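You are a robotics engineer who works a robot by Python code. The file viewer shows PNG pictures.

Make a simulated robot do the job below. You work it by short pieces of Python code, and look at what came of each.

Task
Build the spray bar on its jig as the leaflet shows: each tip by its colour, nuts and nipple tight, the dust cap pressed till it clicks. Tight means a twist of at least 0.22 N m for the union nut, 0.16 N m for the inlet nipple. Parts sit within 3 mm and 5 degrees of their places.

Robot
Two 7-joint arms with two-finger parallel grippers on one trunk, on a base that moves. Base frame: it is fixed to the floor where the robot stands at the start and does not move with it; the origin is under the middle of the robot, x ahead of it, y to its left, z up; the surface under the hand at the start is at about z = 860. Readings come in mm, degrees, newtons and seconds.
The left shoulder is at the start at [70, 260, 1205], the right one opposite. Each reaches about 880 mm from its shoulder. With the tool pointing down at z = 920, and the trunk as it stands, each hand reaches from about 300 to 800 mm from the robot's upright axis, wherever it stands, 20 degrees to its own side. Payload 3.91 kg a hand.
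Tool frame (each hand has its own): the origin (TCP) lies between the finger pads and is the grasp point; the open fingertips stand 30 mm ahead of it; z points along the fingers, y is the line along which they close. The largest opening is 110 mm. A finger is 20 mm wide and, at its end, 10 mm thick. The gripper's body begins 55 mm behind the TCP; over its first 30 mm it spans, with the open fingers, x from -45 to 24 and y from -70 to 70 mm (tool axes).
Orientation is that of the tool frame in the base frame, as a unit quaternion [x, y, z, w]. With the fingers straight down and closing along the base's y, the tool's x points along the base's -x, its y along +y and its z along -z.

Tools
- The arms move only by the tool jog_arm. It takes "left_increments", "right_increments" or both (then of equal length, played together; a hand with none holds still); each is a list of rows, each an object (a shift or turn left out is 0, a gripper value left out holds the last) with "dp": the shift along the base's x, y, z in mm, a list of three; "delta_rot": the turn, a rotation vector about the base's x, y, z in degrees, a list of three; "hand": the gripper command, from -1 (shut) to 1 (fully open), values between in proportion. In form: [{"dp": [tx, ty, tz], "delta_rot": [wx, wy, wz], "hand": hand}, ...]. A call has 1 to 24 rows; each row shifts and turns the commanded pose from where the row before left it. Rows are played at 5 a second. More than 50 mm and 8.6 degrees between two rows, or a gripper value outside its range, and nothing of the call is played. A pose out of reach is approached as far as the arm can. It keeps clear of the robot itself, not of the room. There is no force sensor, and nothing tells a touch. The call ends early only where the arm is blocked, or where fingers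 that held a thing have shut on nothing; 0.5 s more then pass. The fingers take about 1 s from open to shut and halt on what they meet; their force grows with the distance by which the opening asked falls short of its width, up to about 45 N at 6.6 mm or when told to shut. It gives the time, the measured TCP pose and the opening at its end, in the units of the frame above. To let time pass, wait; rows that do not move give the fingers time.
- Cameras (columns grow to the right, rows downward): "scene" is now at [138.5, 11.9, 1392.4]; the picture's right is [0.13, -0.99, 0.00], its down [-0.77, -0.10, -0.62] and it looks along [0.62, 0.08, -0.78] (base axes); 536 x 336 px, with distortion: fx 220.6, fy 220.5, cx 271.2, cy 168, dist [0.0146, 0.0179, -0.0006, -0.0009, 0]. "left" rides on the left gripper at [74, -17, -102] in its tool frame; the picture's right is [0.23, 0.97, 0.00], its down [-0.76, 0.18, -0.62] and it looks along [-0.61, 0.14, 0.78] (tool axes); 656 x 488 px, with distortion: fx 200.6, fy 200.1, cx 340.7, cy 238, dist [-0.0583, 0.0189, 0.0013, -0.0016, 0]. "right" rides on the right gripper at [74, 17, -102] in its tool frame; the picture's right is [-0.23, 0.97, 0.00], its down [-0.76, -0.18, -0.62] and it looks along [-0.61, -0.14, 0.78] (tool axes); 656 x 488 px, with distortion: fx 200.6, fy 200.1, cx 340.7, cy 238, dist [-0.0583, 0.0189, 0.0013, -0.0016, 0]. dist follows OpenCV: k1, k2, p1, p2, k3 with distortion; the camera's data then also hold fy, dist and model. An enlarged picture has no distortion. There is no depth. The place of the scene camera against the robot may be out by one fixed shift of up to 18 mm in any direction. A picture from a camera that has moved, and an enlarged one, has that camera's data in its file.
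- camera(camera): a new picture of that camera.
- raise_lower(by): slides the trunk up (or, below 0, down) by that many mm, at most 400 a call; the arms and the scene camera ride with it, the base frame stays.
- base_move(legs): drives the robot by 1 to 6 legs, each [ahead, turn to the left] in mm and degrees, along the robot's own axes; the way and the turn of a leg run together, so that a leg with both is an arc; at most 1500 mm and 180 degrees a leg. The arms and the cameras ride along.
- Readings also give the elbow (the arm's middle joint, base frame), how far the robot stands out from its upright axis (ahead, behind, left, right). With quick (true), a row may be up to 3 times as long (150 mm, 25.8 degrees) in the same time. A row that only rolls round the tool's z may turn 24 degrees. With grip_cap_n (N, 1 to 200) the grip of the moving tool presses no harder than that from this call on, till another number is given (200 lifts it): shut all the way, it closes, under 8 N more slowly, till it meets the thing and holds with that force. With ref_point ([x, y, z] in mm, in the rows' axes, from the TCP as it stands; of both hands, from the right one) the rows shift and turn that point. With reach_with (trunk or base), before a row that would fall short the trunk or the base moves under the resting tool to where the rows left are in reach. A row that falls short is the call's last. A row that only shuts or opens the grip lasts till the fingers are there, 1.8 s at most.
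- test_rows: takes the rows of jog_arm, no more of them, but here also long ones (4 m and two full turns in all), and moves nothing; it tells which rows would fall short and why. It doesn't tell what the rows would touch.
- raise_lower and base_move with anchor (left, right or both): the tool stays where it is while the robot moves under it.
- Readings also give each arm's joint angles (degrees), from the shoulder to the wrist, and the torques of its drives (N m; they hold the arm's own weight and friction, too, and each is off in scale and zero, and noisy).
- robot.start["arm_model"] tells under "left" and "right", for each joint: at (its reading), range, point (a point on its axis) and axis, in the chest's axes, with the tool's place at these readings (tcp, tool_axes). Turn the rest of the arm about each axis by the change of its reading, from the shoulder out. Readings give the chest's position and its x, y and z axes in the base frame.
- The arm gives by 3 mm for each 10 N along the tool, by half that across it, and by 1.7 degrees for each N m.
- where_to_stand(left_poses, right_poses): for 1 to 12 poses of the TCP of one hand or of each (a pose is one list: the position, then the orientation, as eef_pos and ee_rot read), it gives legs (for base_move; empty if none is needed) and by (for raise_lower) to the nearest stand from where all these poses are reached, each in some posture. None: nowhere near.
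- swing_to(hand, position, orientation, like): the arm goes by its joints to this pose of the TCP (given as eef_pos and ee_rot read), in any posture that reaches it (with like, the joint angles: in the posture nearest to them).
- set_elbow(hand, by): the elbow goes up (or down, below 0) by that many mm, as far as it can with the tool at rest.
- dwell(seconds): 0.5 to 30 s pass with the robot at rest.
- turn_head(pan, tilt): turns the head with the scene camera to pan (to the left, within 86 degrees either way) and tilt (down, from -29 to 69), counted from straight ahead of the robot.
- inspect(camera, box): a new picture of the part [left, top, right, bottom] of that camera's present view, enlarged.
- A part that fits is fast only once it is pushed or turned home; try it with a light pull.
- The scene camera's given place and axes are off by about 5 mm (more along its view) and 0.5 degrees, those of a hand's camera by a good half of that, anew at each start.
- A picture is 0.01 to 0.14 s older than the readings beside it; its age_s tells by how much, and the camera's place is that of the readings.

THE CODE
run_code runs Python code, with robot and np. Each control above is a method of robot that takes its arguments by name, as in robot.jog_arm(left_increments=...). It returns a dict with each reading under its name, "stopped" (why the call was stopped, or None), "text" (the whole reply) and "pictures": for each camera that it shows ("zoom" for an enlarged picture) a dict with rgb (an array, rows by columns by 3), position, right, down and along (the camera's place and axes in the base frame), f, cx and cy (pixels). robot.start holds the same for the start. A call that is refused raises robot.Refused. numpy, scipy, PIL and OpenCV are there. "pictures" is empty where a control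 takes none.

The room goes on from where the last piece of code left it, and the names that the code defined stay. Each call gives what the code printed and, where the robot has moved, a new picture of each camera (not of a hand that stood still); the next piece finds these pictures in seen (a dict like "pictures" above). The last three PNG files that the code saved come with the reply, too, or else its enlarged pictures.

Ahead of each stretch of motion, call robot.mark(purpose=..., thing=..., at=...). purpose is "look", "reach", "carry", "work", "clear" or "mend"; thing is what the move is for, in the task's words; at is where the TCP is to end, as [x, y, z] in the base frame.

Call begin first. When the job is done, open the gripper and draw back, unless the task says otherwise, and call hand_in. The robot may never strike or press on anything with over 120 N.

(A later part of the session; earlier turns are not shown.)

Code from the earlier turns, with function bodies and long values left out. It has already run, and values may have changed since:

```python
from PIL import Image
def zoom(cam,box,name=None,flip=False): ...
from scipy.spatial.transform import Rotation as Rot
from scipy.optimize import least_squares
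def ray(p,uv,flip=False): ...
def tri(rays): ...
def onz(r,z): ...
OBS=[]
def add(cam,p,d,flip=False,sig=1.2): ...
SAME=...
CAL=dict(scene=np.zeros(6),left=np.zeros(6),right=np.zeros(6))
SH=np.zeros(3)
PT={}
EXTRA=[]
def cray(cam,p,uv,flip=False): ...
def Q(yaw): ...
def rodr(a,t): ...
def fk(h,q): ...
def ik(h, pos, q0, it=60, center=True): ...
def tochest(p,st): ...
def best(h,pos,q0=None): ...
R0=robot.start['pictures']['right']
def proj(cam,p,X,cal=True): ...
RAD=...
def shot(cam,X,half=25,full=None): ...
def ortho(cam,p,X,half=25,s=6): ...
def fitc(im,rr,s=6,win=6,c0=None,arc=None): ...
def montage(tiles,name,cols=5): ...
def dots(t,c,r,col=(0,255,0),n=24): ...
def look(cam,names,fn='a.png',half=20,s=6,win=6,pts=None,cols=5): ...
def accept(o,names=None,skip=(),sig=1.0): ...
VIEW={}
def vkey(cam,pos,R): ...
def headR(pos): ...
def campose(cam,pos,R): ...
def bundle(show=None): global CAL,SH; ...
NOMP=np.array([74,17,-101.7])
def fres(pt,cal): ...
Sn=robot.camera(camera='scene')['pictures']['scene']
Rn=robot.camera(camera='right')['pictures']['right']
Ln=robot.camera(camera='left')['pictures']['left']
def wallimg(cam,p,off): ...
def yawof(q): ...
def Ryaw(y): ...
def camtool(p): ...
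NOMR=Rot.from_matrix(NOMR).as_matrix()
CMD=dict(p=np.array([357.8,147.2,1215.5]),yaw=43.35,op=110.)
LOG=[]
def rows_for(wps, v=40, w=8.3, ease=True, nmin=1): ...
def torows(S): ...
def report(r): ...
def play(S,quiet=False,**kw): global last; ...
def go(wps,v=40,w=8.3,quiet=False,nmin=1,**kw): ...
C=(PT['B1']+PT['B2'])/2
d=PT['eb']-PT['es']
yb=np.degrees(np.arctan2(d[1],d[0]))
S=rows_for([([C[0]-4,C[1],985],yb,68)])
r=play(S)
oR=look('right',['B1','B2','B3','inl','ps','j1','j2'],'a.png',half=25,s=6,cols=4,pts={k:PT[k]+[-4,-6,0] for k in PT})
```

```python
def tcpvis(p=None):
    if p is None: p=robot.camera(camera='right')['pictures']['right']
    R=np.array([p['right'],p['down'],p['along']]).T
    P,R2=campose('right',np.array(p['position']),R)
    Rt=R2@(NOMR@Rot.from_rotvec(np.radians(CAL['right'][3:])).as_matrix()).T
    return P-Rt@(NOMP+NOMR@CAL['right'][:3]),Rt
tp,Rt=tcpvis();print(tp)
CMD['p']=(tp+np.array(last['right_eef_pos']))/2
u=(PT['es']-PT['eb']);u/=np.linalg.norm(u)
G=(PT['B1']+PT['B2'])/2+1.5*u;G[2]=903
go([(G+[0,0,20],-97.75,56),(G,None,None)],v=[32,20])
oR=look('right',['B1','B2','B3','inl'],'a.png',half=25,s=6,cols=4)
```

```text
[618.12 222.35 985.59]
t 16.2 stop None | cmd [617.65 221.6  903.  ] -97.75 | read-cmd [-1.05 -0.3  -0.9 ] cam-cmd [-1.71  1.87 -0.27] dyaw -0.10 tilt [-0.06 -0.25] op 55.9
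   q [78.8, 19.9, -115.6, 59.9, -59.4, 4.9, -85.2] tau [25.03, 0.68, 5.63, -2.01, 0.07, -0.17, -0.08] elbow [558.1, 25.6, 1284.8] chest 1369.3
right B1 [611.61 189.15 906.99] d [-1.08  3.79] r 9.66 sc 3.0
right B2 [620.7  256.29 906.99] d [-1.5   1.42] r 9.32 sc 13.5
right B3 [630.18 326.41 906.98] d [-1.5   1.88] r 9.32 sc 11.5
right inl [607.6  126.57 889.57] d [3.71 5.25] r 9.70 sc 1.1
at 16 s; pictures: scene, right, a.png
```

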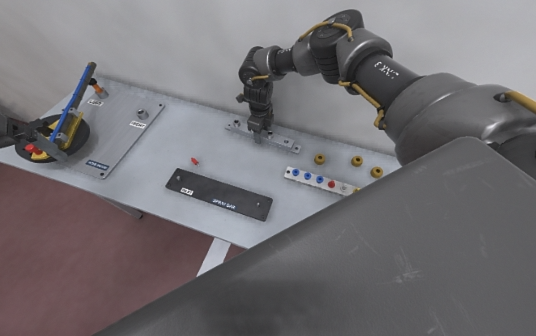

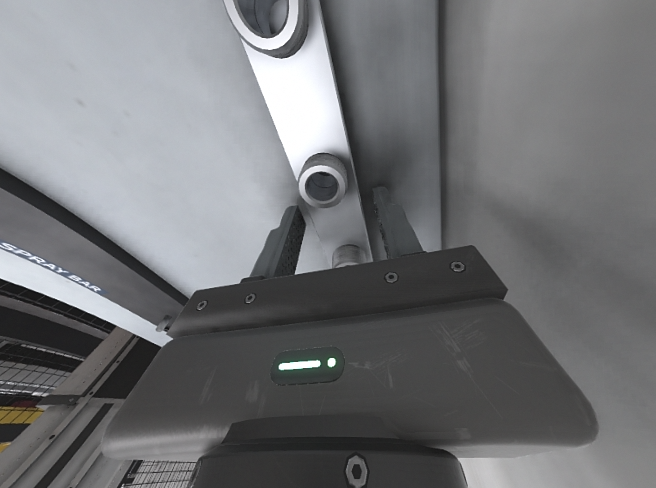

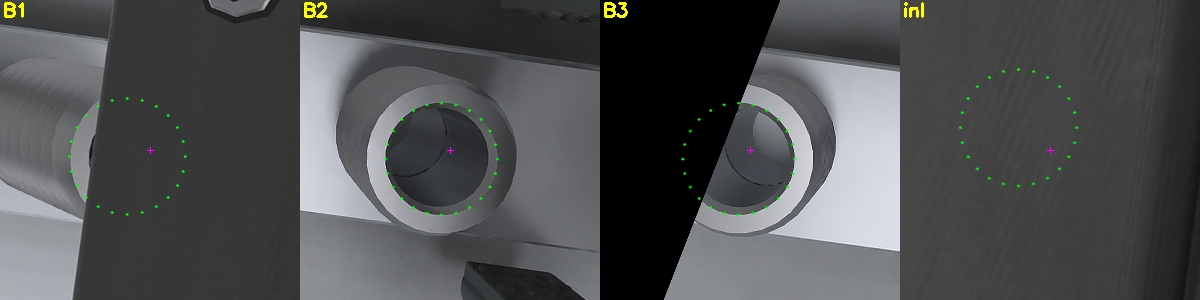

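```python
def cmdpose(p,yaw):
    Rt=Ryaw(yaw).as_matrix();return np.array(p)+Rt@NOMP,Rt@NOMR
TIGHT=set()
def fixpose(cam,p):
    if cam=='right':
        P,R=cmdpose(CMD['p'],CMD['yaw']);p=dict(p,position=P,right=R[:,0],down=R[:,1],along=R[:,2]);TIGHT.add(vkey(cam,P,R))
    return p
def zoom(cam,box,name=None,flip=False):
    p=robot.inspect(camera=cam,box=[int(b) for b in box])['pictures']['zoom']
    if name: Image.fromarray(p['rgb'][::-1,::-1] if flip else p['rgb']).save(name)
    return fixpose(cam,p)
P,R=cmdpose([618.16,222.72,985.9],-97.52)
for o in OBS:
    if o['cam']=='right' and abs(o['pos'][2]-1087.8)<.1: o['pos'],o['R']=P,R
TIGHT.add(vkey('right',P,R))
oR=look('right',['B2','B3'],'a.png',half=25,s=6,cols=4);accept(oR)
def bundle(show=None):
    global CAL,SH
    names=sorted({o['name'] for o in OBS});cams=['scene','left','right']
    for n in names:
        if n not in PT:
            o=[o for o in OBS if o['name']==n][0];PT[n]=onz((o['pos'],o['R']@np.r_[o['xy'],1]),880)
    keys=[vkey(o['cam'],o['pos'],o['R']) for o in OBS];vk=sorted(set(keys))
    vi=np.array([vk.index(k) for k in keys]);ni=np.array([names.index(o['name']) for o in OBS]);ci=np.array([cams.index(o['cam']) for o in OBS])
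    POS=np.array([o['pos'] for o in OBS]);RR=np.array([o['R'] for o in OBS]);XY=np.array([o['xy'] for o in OBS]);SG=np.array([o['sig'] for o in OBS])
    HR=np.array([headR(o['pos'])*(o['cam']=='scene') for o in OBS]);n3=3*len(names)
    VS=np.array([[.4]*3+[.08]*3 if k in TIGHT else [.9]*3+[.12]*3 for k in vk])
    x0=np.r_[np.ravel([CAL[c] for c in cams]),SH,np.ravel([PT[n] for n in names]),np.ravel([VIEW.get(k,np.zeros(6)) for k in vk])]
    def res(x):
        cal=x[:18].reshape(3,6);sh=x[18:21];X=x[21:21+n3].reshape(-1,3);V=x[21+n3:].reshape(-1,6)
        c=cal[ci]+V[vi]
        q=np.einsum('nji,nj->ni',RR,X[ni]-POS-HR@sh)-c[:,:3]
        q=Rot.from_rotvec(-np.radians(c[:,3:])).apply(q)
        r=[((q[:,:2]/q[:,2:]-XY)/np.hypot(SG,0.12/abs(q[:,2]))[:,None]).ravel()]
        r+=[cal[0]/[3,3,5,.35,.35,.35],cal[1]/[2,2,3,.2,.2,.2],cal[2]/[2,2,3,.2,.2,.2],sh/9,(V/VS).ravel()]
        pt=dict(zip(names,X))
        for g in SAME:
            g=[k for k in g if k in pt];r.append([(pt[k][2]-pt[g[0]][2])/0.1 for k in g[1:]])
        for e in EXTRA: r.append(np.atleast_1d(e(pt,dict(zip(cams,cal)))))
        return np.concatenate(r)
    s=least_squares(res,x0,loss='soft_l1',f_scale=2,max_nfev=40)
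    x=s.x;CAL=dict(zip(cams,x[:18].reshape(3,6)));SH=x[18:21]
    PT.update(zip(names,x[21:21+n3].reshape(-1,3)));VIEW.clear();VIEW.update(zip(vk,x[21+n3:].reshape(-1,6)))
    C=np.sqrt(np.diag(np.linalg.pinv(s.jac.T@s.jac)))
    print('cost %.1f n %d'%(s.cost,len(s.fun)),'right',CAL['right'],'+-',C[12:18])
    for i,n in enumerate(names):
        if show is None or n in show: print(n,PT[n],C[21+3*i:24+3*i])
bundle(['B1','B2','B3','inl','eb','es','pb','ps'])
for k,v in VIEW.items(): print(k[0],np.array(k[1:4]),v)
print(tcpvis()[0])
go([(None,None,0)])
oR=look('right',['B2','B3'],'a.png',half=25,s=6,cols=4)
oS=look('scene',['es','eb','B3','inl'],'b.png')
```

```text
right B2 [622.28 254.25 906.99] d [ 0.08 -0.62] r 9.37 sc 13.4
right B3 [631.6  324.74 906.98] d [-0.08  0.21] r 9.37 sc 11.8
cost 24.7 n 311 right [ 3.   -0.01 -3.38 -0.08 -0.09  0.24] +- [0.37 0.37 0.54 0.11 0.1  0.1 ]
B1 [612.92 185.99 908.09] [0.43 0.51 0.77]
B2 [622.38 255.1  908.08] [0.42 0.43 0.77]
B3 [631.59 324.39 908.09] [0.46 0.48 0.77]
eb [598.14  79.46 870.92] [0.64 0.53 1.01]
es [636.26 362.12 870.93] [0.77 0.57 1.  ]
inl [604.15 121.89 890.25] [0.46 0.61 0.87]
pb [361.91 434.34 889.97] [0.72 0.7  0.78]
ps [344.   149.71 889.96] [0.58 0.56 0.78]
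left [ 161.6  525.4 1267.8] [-0.48 -0.17 -0.21  0.03 -0.11  0.02]
left [ 478.2  271.5 1268.3] [ 0.07  0.07  0.41 -0.01  0.1  -0.02]
right [ 287.6 -122.  1317.3] [ 0.39  0.07 -0.37  0.03  0.01  0.08]
right [ 292.   109.5 1316.2] [-0.83 -0.11 -0.77 -0.04 -0.13  0.02]
right [ 644.5  292.6 1004.7] [-0.24 -0.26 -0.12  0.02 -0.02  0.01]
right [ 644.7  293.9 1087.6] [ 0.06  0.02  0.1   0.    0.01 -0.  ]
scene [ 111.1   55.1 1545. ] [ 0.16  0.39 -0.13 -0.04  0.02 -0.06]
scene [ 131.9   22.  1387. ] [ 0.18 -0.39  0.14  0.04  0.    0.03]
[615.94 223.48 902.73]
t 17.1 stop None | cmd [617.65 221.6  903.  ] -97.75 | read-cmd [-0.85  1.2  -1.4 ] cam-cmd [-1.39  1.68 -0.84] dyaw -0.14 tilt [-0.03 -0.2 ] op 35.8
   q [78.7, 20.0, -115.6, 60.0, -59.4, 4.8, -85.2] tau [25.56, -0.39, 5.98, -1.36, -0.08, 0.38, -0.07] elbow [557.7, 27.3, 1286.5] chest 1369.6
right B2 [621.34 255.06 908.08] d [-1.04 -0.04] r 9.28 sc 13.9
scene es [635.97 362.   870.93] d [-0.29 -0.12] r 4.38 sc 11.9
scene eb [598.06  79.76 870.92] d [-0.08  0.29] r 6.38 sc 12.2
scene B3 [632.22 325.09 908.09] d [0.62 0.71] r 9.20 sc 8.3
scene inl [604.86 122.48 890.25] d [0.71 0.58] r 9.20 sc 7.8
at 17 s; pictures: scene, right, a.png, b.png
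```

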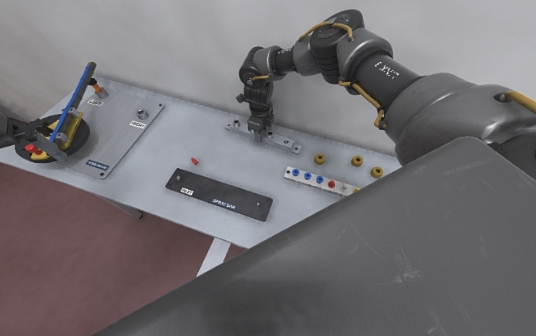

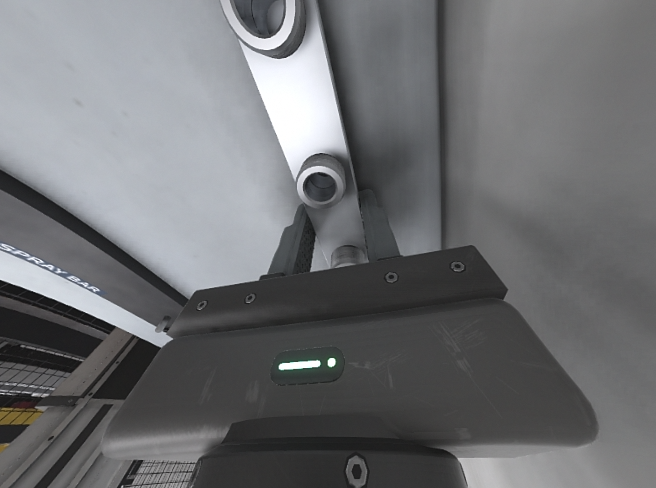

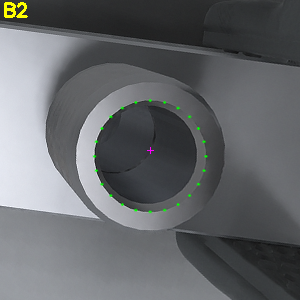

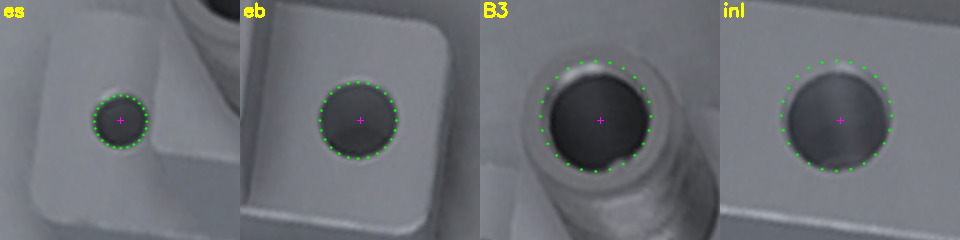

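```python
zoom('right',[275,170,405,270],'a.png')
zoom('scene',[225,105,295,150],'b.png')
r=robot.camera(camera='left');print(r['text'])
```

```text
taken
at 17 s; pictures: a.png, b.png
```

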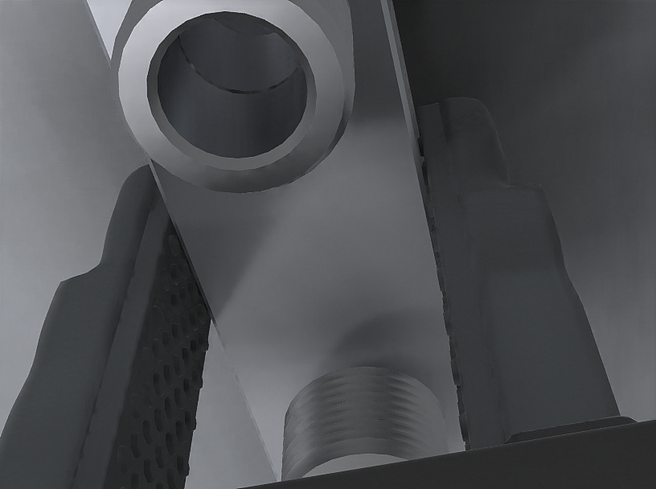

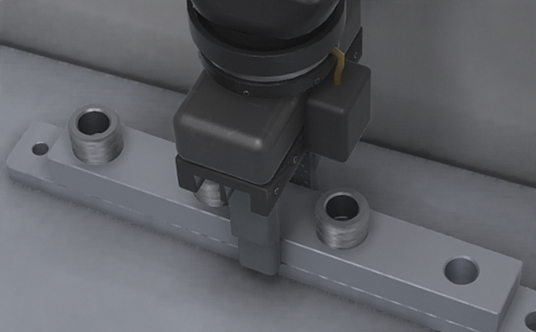

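```python
robot.mark(purpose='mend',thing='spray bar (grip on its body, not on the edge of its foot)',at=[617.6,221.6,907])
go([(None,None,44),(CMD['p']+[0,0,4],None,None),(None,None,0)])
oR=look('right',['B2','B3'],'a.png',half=25,s=6,cols=4)
oS=look('scene',['es','eb','B3','inl'],'b.png')
zoom('right',[275,170,405,270],'c.png');
```

```text
t 18.8 stop None | cmd [617.65 221.6  907.  ] -97.75 | read-cmd [-1.25  2.5  -1.2 ] cam-cmd [-1.91  2.12 -1.72] dyaw -0.16 tilt [ 0.09 -0.18] op 35.8
   q [79.1, 20.2, -115.4, 60.8, -59.7, 4.5, -84.8] tau [26.81, 0.29, 6.46, -1.93, 0.24, -0.31, -0.05] elbow [561.9, 27.3, 1288.9] chest 1369.6
right B2 [621.54 254.39 908.08] d [-0.83 -0.71] r 9.28 sc 13.6
right B3 [630.76 324.18 908.09] d [-0.83 -0.21] r 9.28 sc 12.1
scene es [635.09 361.95 870.93] d [-1.17 -0.17] r 4.33 sc 12.2
scene eb [597.1   79.84 870.92] d [-1.04  0.38] r 6.38 sc 12.2
scene B3 [631.3  325.14 908.09] d [-0.29  0.75] r 9.20 sc 8.6
scene inl [603.9  122.52 890.25] d [-0.25  0.62] r 9.20 sc 8.6
at 19 s; pictures: scene, right, a.png, b.png, c.png
```

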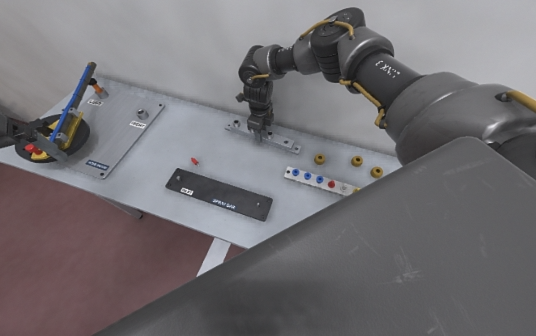

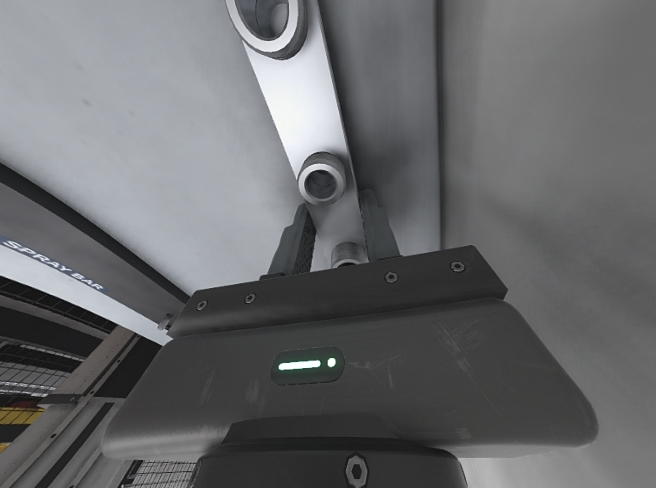

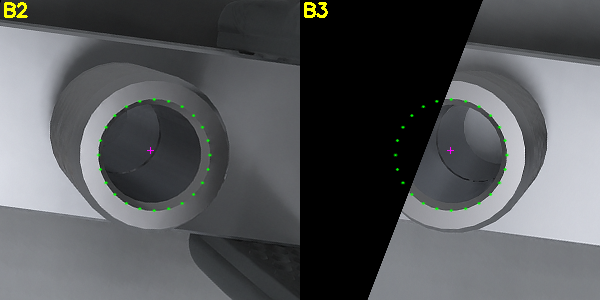

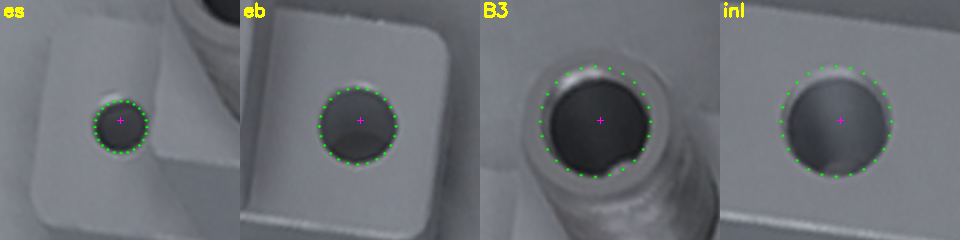

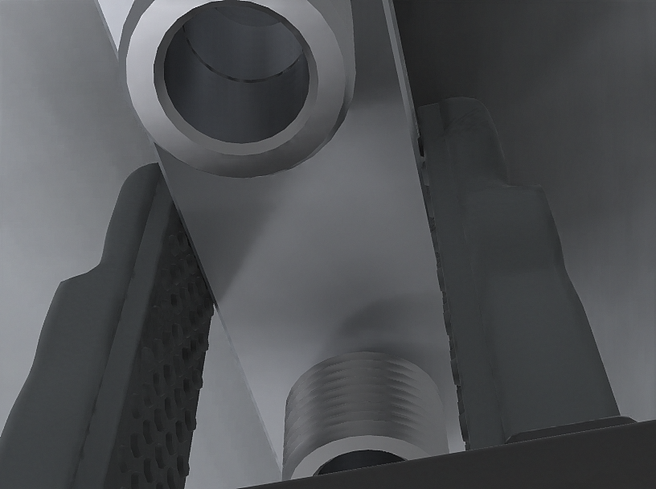

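```python
BAR0={k:PT[k].copy() for k in ('B1','B2','B3','inl','eb','es')}
M0=(PT['eb']+PT['es'])/2
ub=(PT['eb']-PT['es']);ub/=np.linalg.norm(ub)
BS={k:float((BAR0[k]-M0)@ub) for k in BAR0};print(BS)
MJ=(PT['pb']+PT['ps'])/2;uj=PT['pb']-PT['ps'];uj/=np.linalg.norm(uj);yj=np.degrees(np.arctan2(uj[1],uj[0]))-360
stcp=float((CMD['p']-M0)@ub);print(MJ,yj,stcp)
H=MJ+uj*stcp;H[2]=945
S=rows_for([([612,222,945],None,None),([560,230,975],-106,None),([H[0]+4,H[1],962],yj+3,None),(H,yj,None)],v=[20,32,40,12])
print(len(S))
robot.mark(purpose='carry',thing='spray bar onto the jig pins',at=[float(H[0]),float(H[1]),915])
play(S)
```

```text
{'B1': 35.05924251646299, 'B2': -34.69253991476551, 'B3': -104.58934599015033, 'inl': 99.75313765584211, 'eb': 142.60737866166608, 'es': -142.60737866166608}
[352.95 292.02 889.97] -273.60065366807055 -0.8623668596755939
27
t: 21.8
left_eef_pos: [203.8, 587.2, 1163.9]
left_ee_rot: [-0.369, 0.93, 0.0, 0.001]
left_opening: 109.6
left_joint angles: [114.5, 33.0, -121.2, 97.1, -70.4, 18.1, 151.6]
left_joint torques: [20.94, -3.03, 8.12, -2.28, 0.01, -0.11, 0.13]
left_elbow: [-29.6, 583.6, 1494.2]
right_eef_pos: [469.1, 258.1, 969.8]
right_ee_rot: [1.0, 0.025, 0.002, 0.0]
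right_opening: 0.0
right_joint angles: [82.7, 16.2, -106.6, 88.2, -71.2, -6.7, 22.4]
right_joint torques: [24.06, -0.14, 7.36, 0.1, -0.02, -0.05, -0.04]
right_elbow: [548.4, 55.7, 1313.8]
right joints allow a turn about the tool's z of: [150.0, -210.0]
trunk travel left (down, up): [-880.0, 60.0]
robot x, y, heading: [-1.4, -1.3, 43.1]
stands out: [603.0, 284.0, 526.0, 410.0]
chest position: [-0.2, -0.9, 1370.1]
chest axes: [[0.7285, 0.6851, 0.0001], [-0.6851, 0.7285, -0.0002], [-0.0002, 0.0001, 1.0]]
head pan, tilt: [-27.9, 60.0]
stopped in row 13 (right hand): the held thing left the tool; the commanded pose is now the measured one
t 21.8 stop stopped in row 13 (right hand): the held thing left the tool; the commanded pose is now the measured one | cmd [356.9  291.16 962.  ] -270.6 | read-cmd [112.2  -33.06   7.8 ] cam-cmd [111.61 -32.01   6.53] dyaw 93.26 tilt [0.29 0.  ] op 0.0
   q [82.7, 16.2, -106.6, 88.2, -71.2, -6.7, 22.4] tau [24.06, -0.14, 7.36, 0.1, -0.02, -0.05, -0.04] elbow [548.4, 55.7, 1313.8] chest 1370.1
Traceback (most recent call last):
  File "code28", line 12, in <module>
    play(S)
    ~~~~^^^
  File "code21", line 44, in play
    print(last['text']);report(last);raise RuntimeError('stopped')
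                                     ^^^^^^^^^^^^^^^^^^^^^^^^^^^^^
RuntimeError: stopped
at 22 s; pictures: scene, right
```

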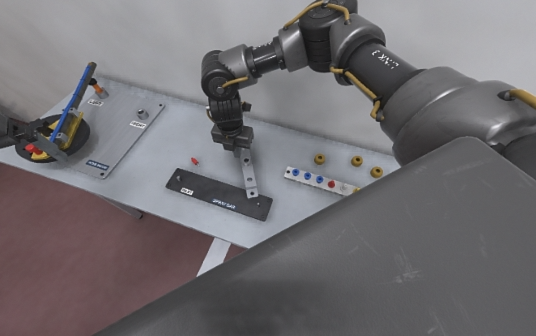

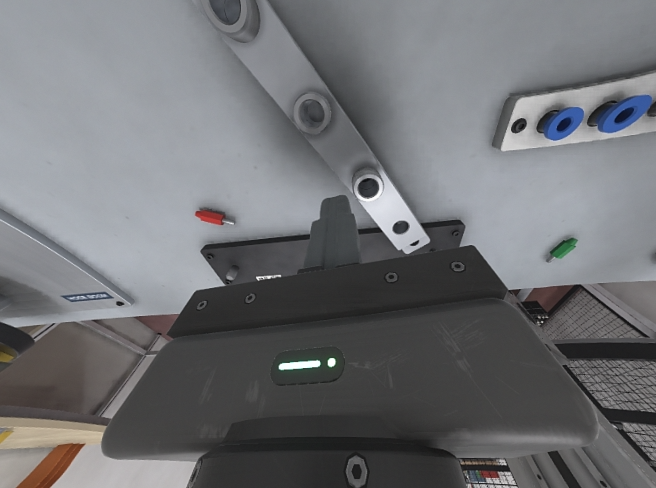

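```python
CMD.update(p=np.array([468.8,258.6,969.2]),yaw=-177.25,op=0.)
Rn=fixpose('right',robot.camera(camera='right')['pictures']['right'])
g=dict(B1=onz(cray('right',Rn,(368,186)),912),B2=onz(cray('right',Rn,(311,112)),910),inl=onz(cray('right',Rn,(401,227)),896),B3=onz(cray('right',Rn,(226,5)),909))
print(g)
oR=look('right',['B1','B2','inl','S1','S2','scl','j1','j3','pb'],'a.png',half=25,s=6,cols=4,pts=g)
zoom('scene',[205,135,305,215],'b.png')
zoom('right',[345,190,465,280],'c.png');
```

```text
{'B1': array([470.01, 231.79, 912.  ]), 'B2': array([532.45, 265.17, 910.  ]), 'inl': array([408.45, 200.05, 896.  ]), 'B3': array([591.11, 297.53, 909.  ])}
right B1 [467.6 231.7 912. ] d [-2.42 -0.08] r 9.57 sc 18.8
right B2 [530.99 265.34 910.  ] d [-1.46  0.17] r 9.41 sc 9.6
right inl [407.49 200.13 896.  ] d [-0.96  0.08] r 9.66 sc 14.6
right S1 [486.05  62.12 890.23] d [-2.33  1.5 ] r 12.00 sc 14.1
right S2 [483.46  20.19 890.24] d [-2.21  1.33] r 12.00 sc 12.8
right scl [487.39  87.67 877.79] d [-2.67  1.21] r 2.27 sc 10.1
right j1 [366.67 123.68 873.88] d [-3.67  0.62] r 2.27 sc 10.8
right j3 [387.72 459.93 873.88] d [-3.58  2.54] r 2.32 sc 10.9
right pb [358.08 436.84 889.97] d [-3.83  2.5 ] r 4.22 sc 12.2
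at 22 s; pictures: a.png, b.png, c.png
```

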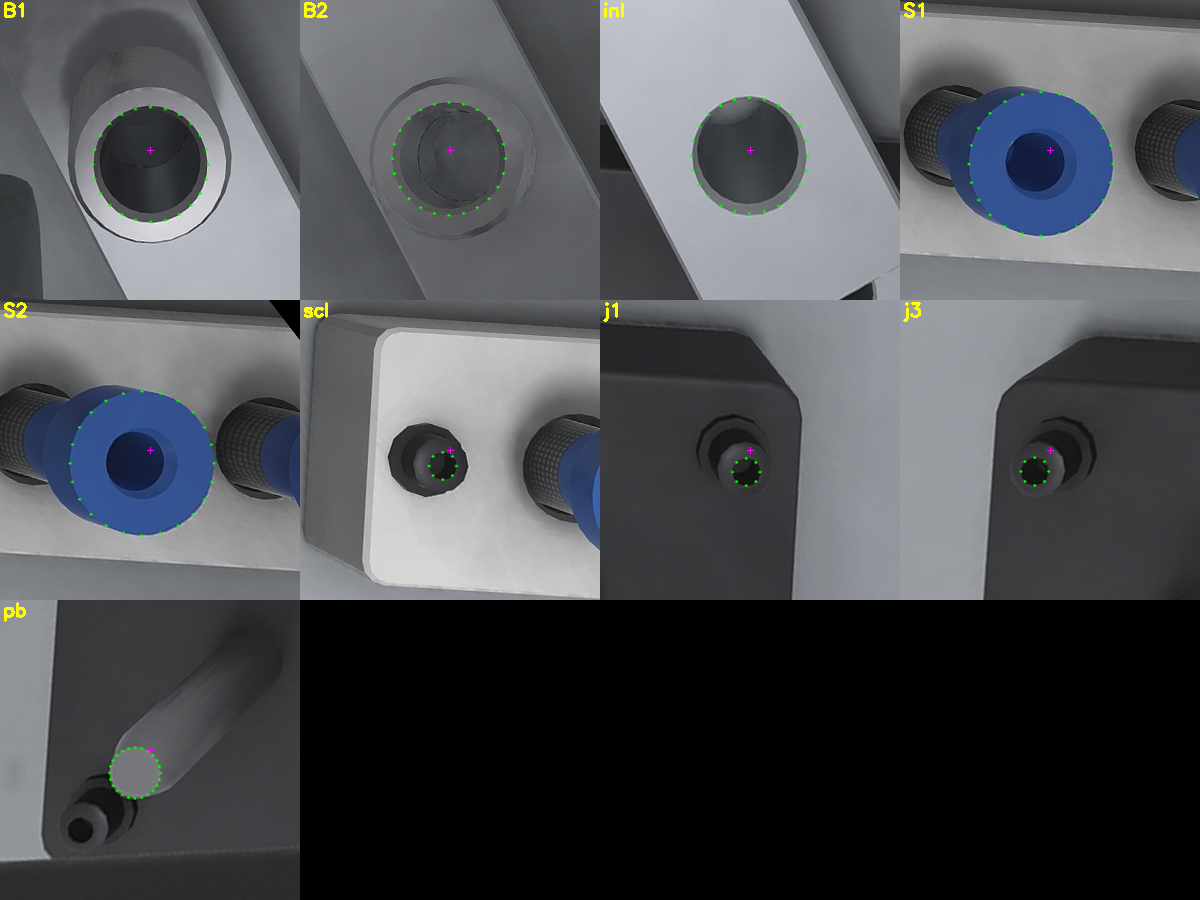

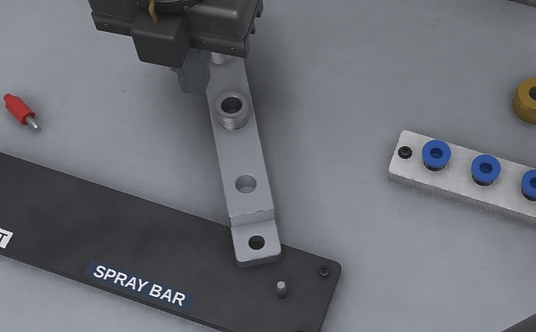

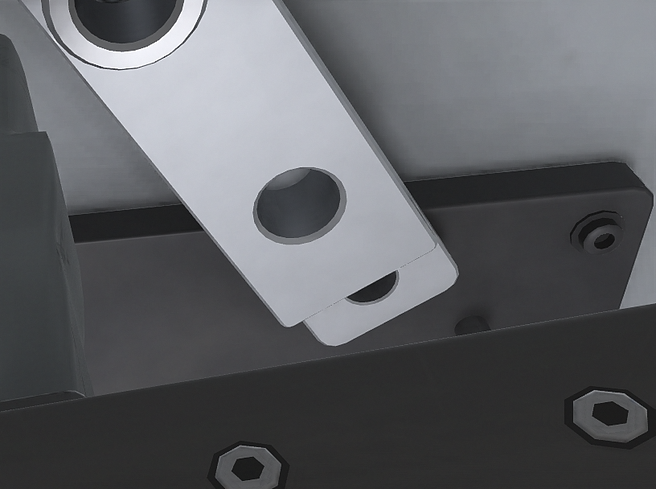

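```python
for k in ('B1','B2','B3','inl','eb','es'): RAD[k+'x']=RAD[k]
P,R=cmdpose(CMD['p'],CMD['yaw']);TIGHT.discard(vkey('right',P,R))
for k in ('B1','B2','inl'): oR[k+'x']=oR.pop(k);PT[k+'x']=oR[k+'x']['Y']
accept(oR)
d=PT['inlx']-PT['B2x'];d[2]=0;d/=np.linalg.norm(d);PT['ebx']=PT['inlx']+d*42.9+[2,-1,-18]
oS=look('scene',['B1x','inlx','ebx','ps','pb','j1'],'b.png');accept(oS,('B1x','inlx'),sig=2);accept(oS,('ebx',))
EXTRA.append(lambda pt,cal:[(np.linalg.norm(pt['B1x']-pt['B2x'])-np.linalg.norm(pt['B1']-pt['B2']))/.15,(pt['B1x'][2]-pt['B2x'][2]-2.2)/.4,(pt['inlx'][2]-pt['ebx'][2]-18)/.5])
bundle(['B1x','B2x','inlx','ebx','pb','ps','S1','B1','eb','inl','n1','j1'])
for k,v in VIEW.items(): print(k[0],np.array(k[1:4]),v)
print(np.array(fres(PT,CAL)))
tp,Rt=tcpvis(Rn);print(tp,np.degrees(np.arctan2(-Rt[1,0],-Rt[0,0])),np.degrees(Rt[:2,2]))
```

```text
scene B1x [473.22 231.83 912.  ] d [5.62 0.12] r 9.45 sc 6.4
scene inlx [413.74 201.68 896.  ] d [6.25 1.54] r 9.87 sc 2.4
scene ebx [377.8  181.69 878.  ] d [6.25 2.58] r 6.38 sc 15.4
scene ps [344.91 150.75 889.96] d [0.92 1.04] r 2.83 sc 15.1
scene pb [363.24 435.59 889.97] d [1.33 1.25] r 4.22 sc 10.2
scene j1 [371.38 124.01 873.88] d [1.04 0.96] r 2.32 sc 7.8
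cost 29.0 n 350 right [ 2.99  0.1  -3.66 -0.03 -0.1   0.24] +- [0.35 0.36 0.54 0.11 0.09 0.09]
B1 [612.67 186.1  908.06] [0.43 0.5  0.76]
B1x [471.83 231.   915.98] [0.65 0.52 1.14]
B2x [533.47 263.78 913.78] [0.54 0.56 1.2 ]
S1 [488.15  60.86 889.87] [0.53 0.49 0.78]
eb [597.88  79.72 870.82] [0.63 0.51 0.97]
ebx [377.05 180.79 881.69] [1.18 1.02 1.54]
inl [603.9  122.06 890.31] [0.45 0.6  0.87]
inlx [412.95 200.17 899.69] [1.11 0.59 1.45]
j1 [369.86 123.26 874.16] [0.54 0.51 0.77]
n1 [575.09 -11.07 880.26] [0.72 0.6  0.98]
pb [361.53 434.62 890.22] [0.67 0.66 0.77]
ps [343.56 149.91 890.21] [0.55 0.53 0.77]
left [ 161.6  525.4 1267.8] [-0.44 -0.11 -0.2   0.03 -0.1   0.02]
left [ 478.2  271.5 1268.3] [ 0.05  0.01  0.38 -0.01  0.11 -0.01]
right [ 287.6 -122.  1317.3] [ 0.36  0.14 -0.47  0.04  0.01  0.09]
right [ 292.   109.5 1316.2] [-0.63 -0.11 -0.73 -0.07 -0.09  0.04]
right [ 543.5  245.2 1070.9] [ 0.55 -1.56 -0.68  0.15  0.02  0.02]
right [ 644.5  292.6 1004.7] [-0.41 -0.3  -0.1   0.02 -0.03  0.  ]
right [ 644.7  293.9 1087.6] [-0.04  0.05  0.04 -0.01 -0.02 -0.02]
scene [ 110.8   54.9 1545.5] [ 0.11 -0.13  0.    0.03  0.02 -0.  ]
scene [ 111.1   55.1 1545. ] [ 0.07  0.47 -0.17 -0.06  0.   -0.06]
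scene [ 131.9   22.  1387. ] [ 0.15 -0.34  0.18  0.03 -0.    0.04]
[-0.21 -0.14 -0.42  0.27  1.02  0.14  0.91  0.98]
[470.58 257.67 968.56] -177.2526625083563 [ 0.14 -0.05]
at 22 s; pictures: b.png
```

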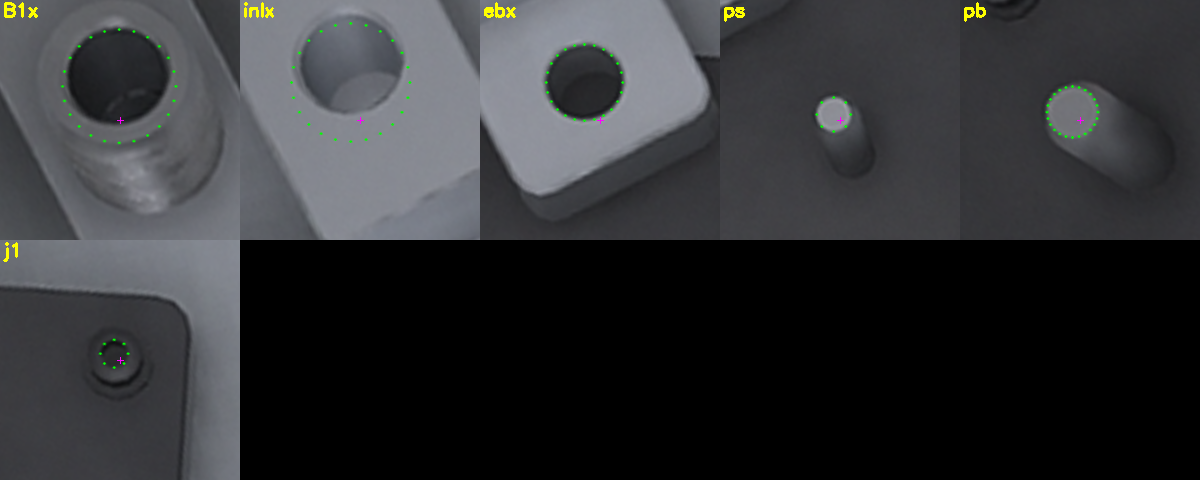

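```python
OBS[:]=[o for o in OBS if not(o['cam']=='scene' and o['name'].endswith('x'))]
FIX=dict(scene={k:Sn[k] for k in ('position','right','down','along')},left={k:Ln[k] for k in ('position','right','down','along')})
def fixpose(cam,p):
    if cam=='right':
        P,R=cmdpose(CMD['p'],CMD['yaw']);return dict(p,position=P,right=R[:,0],down=R[:,1],along=R[:,2])
    return dict(p,**FIX[cam])
oS=look('scene',['B1x','inlx','ebx','ps','pb','j1'],'b.png');accept(oS,('B1x','inlx'),sig=2);accept(oS,('ebx',))
bundle(['B1x','B2x','inlx','ebx','pb','ps'])
tp,Rt=tcpvis(Rn);print(tp,np.degrees(np.arctan2(-Rt[1,0],-Rt[0,0])),np.degrees(Rt[:2,2]))
d=PT['inlx']-PT['B2x'];print(np.degrees(np.arctan2(d[1],d[0])))
for e,l in LOG: print(e,l['right_joint torques'])
```

```text
scene B1x [472.12 231.04 915.98] d [0.29 0.04] r 9.20 sc 7.1
scene inlx [414.49 200.71 899.69] d [1.54 0.54] r 9.20 sc 7.9
scene ebx [375.17 180.38 881.69] d [-1.88 -0.42] r 6.33 sc 15.7
scene ps [343.64 150.21 890.21] d [0.08 0.29] r 2.83 sc 15.1
scene pb [361.62 434.54 890.22] d [ 0.08 -0.08] r 4.22 sc 10.2
scene j1 [370.03 123.51 874.16] d [0.17 0.25] r 2.32 sc 7.9
cost 28.7 n 344 right [ 2.99  0.1  -3.66 -0.03 -0.11  0.23] +- [0.34 0.36 0.54 0.1  0.09 0.09]
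B1x [471.91 231.02 916.15] [0.6  0.5  1.02]
B2x [533.5  263.77 913.95] [0.52 0.54 1.09]
ebx [374.69 180.15 882.92] [0.83 0.73 1.22]
inlx [413.92 200.45 900.92] [0.81 0.53 1.12]
pb [361.54 434.63 890.21] [0.67 0.66 0.77]
ps [343.57 149.92 890.2 ] [0.55 0.53 0.76]
[470.59 257.68 968.56] -177.25169570510965 [ 0.14 -0.05]
-152.09701170821904
[616.12 223.75 985.   -97.52  68.  ] [25.76, -1.04, 6.55, -2.15, -0.03, -0.01, -0.1]
[617.65 221.6  903.   -97.75  56.  ] [25.03, 0.68, 5.63, -2.01, 0.07, -0.17, -0.08]
[617.65 221.6  903.   -97.75   0.  ] [25.56, -0.39, 5.98, -1.36, -0.08, 0.38, -0.07]
[617.65 221.6  907.   -97.75   0.  ] [26.81, 0.29, 6.46, -1.93, 0.24, -0.31, -0.05]
[ 356.9   291.16  962.   -270.6     0.  ] [24.06, -0.14, 7.36, 0.1, -0.02, -0.05, -0.04]
at 22 s; pictures: b.png
```

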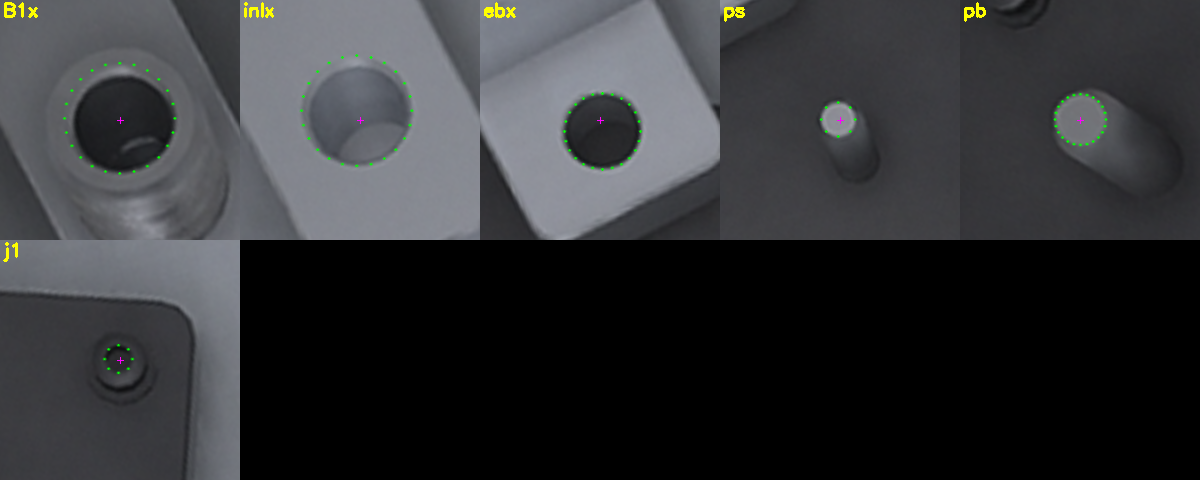

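```python
CMD.update(p=np.array([470.4,257.8,968.7]),yaw=-177.25,op=0.,pitch=0.,roll=0.)
def Rst(yaw,pitch=0,roll=0): return Ryaw(yaw)*Rot.from_euler('y',pitch,degrees=True)*Rot.from_euler('x',roll,degrees=True)
def cmdpose(p,yaw):
    Rt=Rst(yaw,CMD['pitch'],CMD['roll']).as_matrix();return np.array(p)+Rt@NOMP,Rt@NOMR
def rows_for(wps,v=40,w=8.3,nmin=1):
    P=[np.r_[CMD['p'],CMD['yaw'],CMD['op'],CMD['pitch'],CMD['roll']]]
    for wp in wps:
        s=P[-1].copy()
        if wp[0] is not None: s[:3]=wp[0]
        for i,x in enumerate(wp[1:]):
            if x is not None: s[3+i]=x
        P.append(s)
    out=[P[0]];vs=v if hasattr(v,'__len__') else [v]*len(wps);ws=w if hasattr(w,'__len__') else [w]*len(wps)
    for a,b,vv,ww in zip(P[:-1],P[1:],vs,ws):
        n=max(nmin,int(np.ceil(max(np.linalg.norm(b[:3]-a[:3])/vv,np.linalg.norm((b-a)[[3,5,6]])/ww)-1e-6)))
        out+=[a+(b-a)*(i+1)/n for i in range(n)]
    return np.array(out)
def torows(S):
    rows=[]
    for a,b in zip(S[:-1],S[1:]):
        dr=np.degrees((Rst(b[3],b[5],b[6])*Rst(a[3],a[5],a[6]).inv()).as_rotvec())
        rows.append(dict(dp=[round(float(x),4) for x in b[:3]-a[:3]],delta_rot=[round(float(x),5) for x in dr],hand=float(np.clip(b[4]/55-1,-1,1))))
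    return rows
def play(S,quiet=False,**kw):
    global last
    rows=torows(S)
    for i in range(0,len(rows),24):
        last=robot.jog_arm(right_increments=rows[i:i+24],**kw)
        e=S[min(i+24,len(rows))];CMD.update(p=e[:3].copy(),yaw=float(e[3]),op=float(e[4]),pitch=float(e[5]),roll=float(e[6]))
        LOG.append((e.copy(),{k:v for k,v in last.items() if k!='pictures'}))
        if last['stopped']:
            print(last['text']);report(last);raise RuntimeError('stopped')
    if not quiet: report(last)
    return last
def intool(Y): return Rst(CMD['yaw'],CMD['pitch'],CMD['roll']).inv().apply(Y-CMD['p'])
def fromtool(t): return CMD['p']+Rst(CMD['yaw'],CMD['pitch'],CMD['roll']).apply(t)
u=PT['B2x']-PT['B1x'];u/=np.linalg.norm(u)
G=(PT['B1x']+PT['B2x'])/2+1.0*u;G[2]=893.5
robot.mark(purpose='mend',thing='spray bar (pick it up again, with a deep grip)',at=[float(x) for x in G])
go([(CMD['p']+[8,-3,0],-170,40),(G+[2,1,62],-152.1,62,-2.2),(G+[0,0,12],),(G,)],v=[20,20,25,12])
oR=look('right',['B2x'],'a.png',half=25);print(intool(oR['B2x']['Y']))
go([(None,None,0),(None,),(None,)])
oR=look('right',['B2x'],'a.png',half=25);tB2=intool(oR['B2x']['Y']);print(tB2)
go([(CMD['p']+[0,0,12],None,None,0)],v=4)
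oR=look('right',['B2x'],'b.png',half=25,pts=dict(B2x=fromtool(tB2)));print(intool(oR['B2x']['Y']))
```

```text
t 24.5 stop None | cmd [503.59 247.86 893.5 ] -152.1 | read-cmd [-0.99  1.34  0.3 ] cam-cmd [-2.32 -1.3  -0.38] dyaw 0.00 tilt [-1.93 -1.1 ] op 62.3
   q [77.2, 15.6, -113.5, 74.8, -61.5, -3.0, -14.2] tau [23.62, -0.27, 6.97, -1.06, 0.08, -0.16, -0.02] elbow [542.1, 52.1, 1273.9] chest 1370.0
right B2x [534.55 264.85 913.95] d [1.04 1.08] r 9.28 sc 8.3
[ 34.5   -0.53 -21.79]
t 25.7 stop None | cmd [503.59 247.86 893.5 ] -152.1 | read-cmd [-0.99  1.74  0.2 ] cam-cmd [-2.7   0.92 -0.53] dyaw 0.07 tilt [-1.99 -0.76] op 35.6
   q [77.2, 15.8, -113.4, 75.0, -61.2, -3.2, -14.3] tau [23.62, 0.8, 5.76, -1.04, -0.74, -0.07, -0.01] elbow [542.7, 49.2, 1278.6] chest 1370.1
right B2x [534.67 264.56 913.95] d [1.17 0.79] r 9.28 sc 8.2
[ 34.47  -0.21 -21.79]
t 26.8 stop None | cmd [503.59 247.86 905.5 ] -152.1 | read-cmd [-1.09 -0.46 -2.  ] cam-cmd [-0.85  0.37 -1.86] dyaw -0.01 tilt [-0.06  0.12] op 35.6
   q [78.3, 16.6, -113.0, 78.3, -61.9, -5.8, -12.1] tau [27.13, 0.0, 8.73, -0.4, -0.12, 0.03, -0.08] elbow [549.4, 45.9, 1284.3] chest 1369.5
right B2x [534.08 264.23 927.29] d [0.12 0.04] r 9.20 sc 8.4
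[ 34.6   -0.19 -21.79]
at 27 s; pictures: scene, right, a.png, b.png
```

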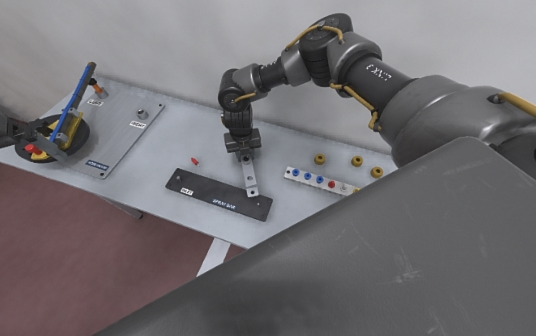

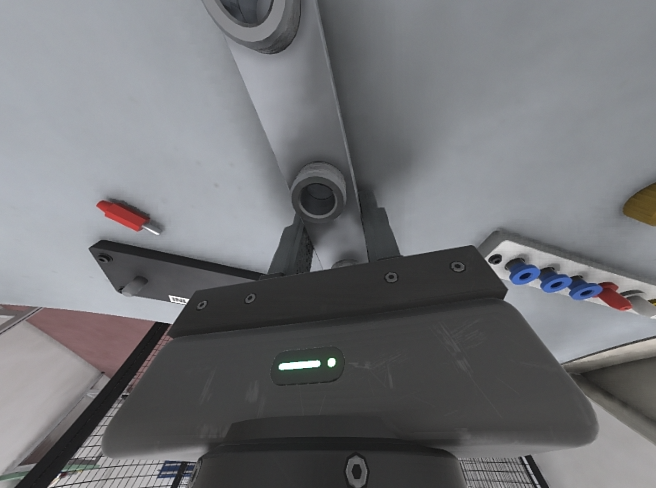

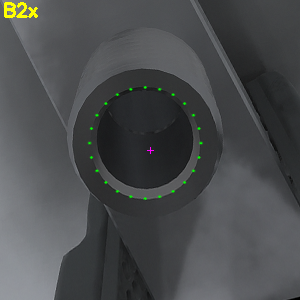

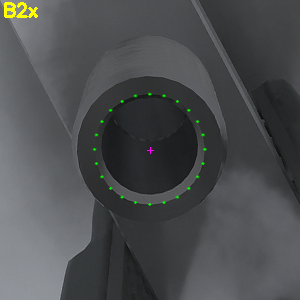

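```python
def eased(wps,n,wt=None):
    # smooth path through the waypoints, n rows, easing in and out
    P=rows_for(wps,v=1e9,w=1e9)
    L=np.array([max(np.linalg.norm((b-a)[:3])/40,abs(b[3]-a[3])/8,1e-3) for a,b in zip(P[:-1],P[1:])]) if wt is None else np.array(wt,float)
    s=np.r_[0,np.cumsum(L)]/L.sum()
    k=np.minimum(1,np.minimum(np.arange(n)+1,n-np.arange(n))/3.);t=np.r_[0,np.cumsum(k)]/k.sum()
    return np.stack([np.interp(t,s,P[:,i]) for i in range(P.shape[1])],1)
MJ=(PT['pb']+PT['ps'])/2;uj=PT['pb']-PT['ps'];uj[2]=0;uj/=np.linalg.norm(uj);yj=np.degrees(np.arctan2(uj[1],uj[0]))-360
H=MJ+uj*(BS['B2']+34.55);H[2]=928
robot.mark(purpose='carry',thing='spray bar onto the jig pins',at=[float(H[0]),float(H[1]),897])
S=eased([([499,249,934],-156),(H+[0,0,7],yj+3),(H,yj)],24,wt=[3.2,17,1]);print(np.abs(np.diff(S,axis=0)).max(0))
play(S)
oR=look('right',['B2x'],'a.png',half=25,pts=dict(B2x=fromtool(tB2)));print(intool(oR['B2x']['Y']))
g=dict(eb=fromtool(tB2+[-177.3,0,37.2+2]),es=fromtool(tB2+[107.9,0,37.2+2]));print(g)
oS=look('scene',['eb','es','j1','j3'],'b.png',pts=g,half=30,s=5)
oL=look('left',['eb','j3','j4'],'c.png',pts=g,half=30,s=5)
```

```text
[8.3  2.45 8.58 6.5  0.   0.   0.  ]
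t 32.0 stop None | cmd [352.55 292.13 928.  ] -273.61 | read-cmd [-1.55 -0.83  1.1 ] cam-cmd [-1.27 -0.62  1.12] dyaw -0.16 tilt [-0.31 -0.29] op 35.6
   q [77.5, 2.4, -108.8, 87.3, -70.2, -11.2, 131.9] tau [25.35, -1.97, 9.64, 0.48, -0.12, -0.05, 0.0] elbow [487.2, 121.0, 1274.9] chest 1369.6
right B2x [350.59 257.59 949.79] d [ 0.   -0.12] r 9.20 sc 10.6
[ 34.6   -0.22 -21.79]
{'eb': array([361.76, 434.67, 910.59]), 'es': array([343.79, 150.03, 910.59])}
scene eb [361.61 433.47 910.59] d [-0.15 -1.2 ] r 6.35 sc 10.6
scene es [343.84 148.28 910.59] d [ 0.05 -1.75] r 4.50 sc 17.6
scene j1 [369.38 123.16 874.15] d [-0.5 -0.1] r 2.30 sc 7.9
scene j3 [397.23 452.49 874.15] d [ 6.3 -5.2] r 2.50 sc 7.2
left eb [362.06 432.32 910.59] d [ 0.3  -2.35] r 6.40 sc 17.0
left j3 [390.78 457.39 874.15] d [-0.15 -0.3 ] r 2.25 sc 8.8
left j4 [334.72 460.93 874.13] d [-0.5 -0.3] r 2.30 sc 8.3
at 32 s; pictures: scene, right, a.png, b.png, c.png
```

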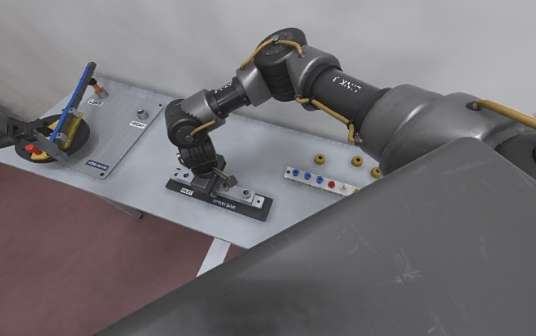

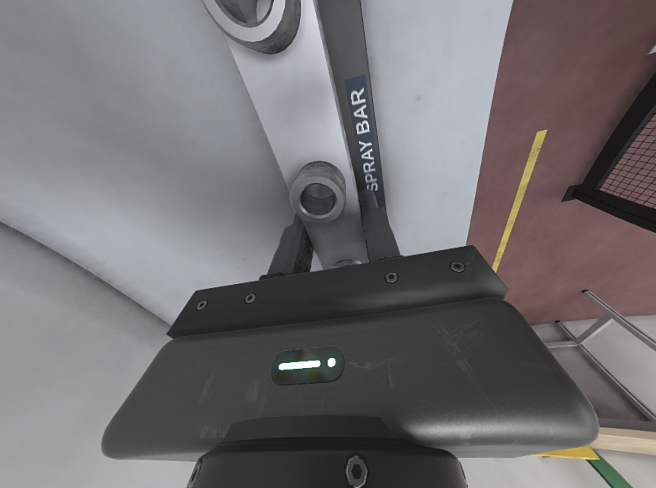

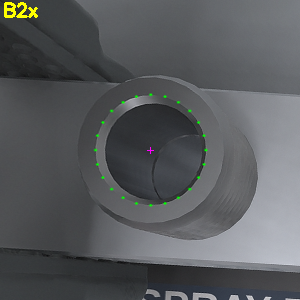

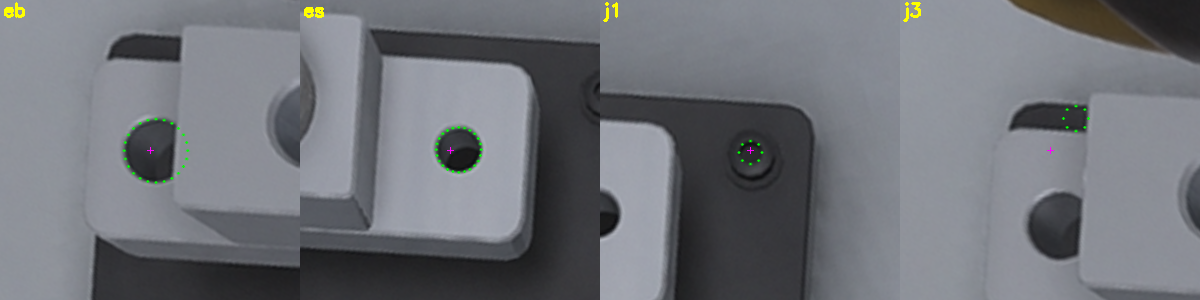

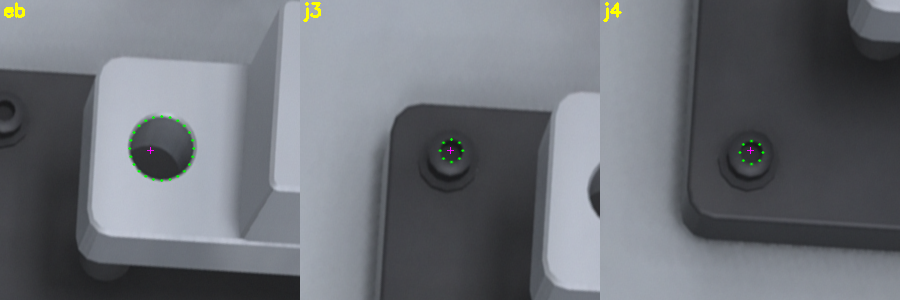

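```python
p0=CMD['p']+[-0.3,1.7,0]
go([(p0+[0,0,-5],),(p0+[0,0,-20],)],v=[2.5,4])
g=dict(eb=np.r_[PT['pb'][:2],891.7],es=np.r_[PT['ps'][:2],891.7])
oS=look('scene',['eb','es','j1'],'b.png',pts=g,half=30,s=5)
oL=look('left',['eb','j3','j4'],'c.png',pts=g,half=30,s=5)
```

```text
t 33.6 stop None | cmd [352.25 293.83 908.  ] -273.61 | read-cmd [-0.95  0.17  0.6 ] cam-cmd [-1.03 -0.77  0.47] dyaw -0.19 tilt [-0.26 -0.41] op 35.6
   q [75.4, 1.6, -109.9, 83.9, -68.5, -12.0, 129.4] tau [25.01, -3.0, 9.48, 0.3, 0.06, -0.23, -0.09] elbow [480.0, 121.0, 1263.8] chest 1369.6
scene eb [360.94 434.68 891.7 ] d [-0.6   0.05] r 6.35 sc 11.3
scene es [342.87 150.07 891.7 ] d [-0.7   0.15] r 4.50 sc 17.7
scene j1 [369.38 123.06 874.15] d [-0.5 -0.2] r 2.30 sc 7.8
left eb [361.09 434.63 891.7 ] d [-0.45  0.  ] r 6.40 sc 17.5
left j3 [390.83 457.29 874.15] d [-0.1 -0.4] r 2.30 sc 9.1
left j4 [334.82 460.83 874.13] d [-0.4 -0.4] r 2.30 sc 8.7
at 34 s; pictures: scene, right, b.png, c.png
```

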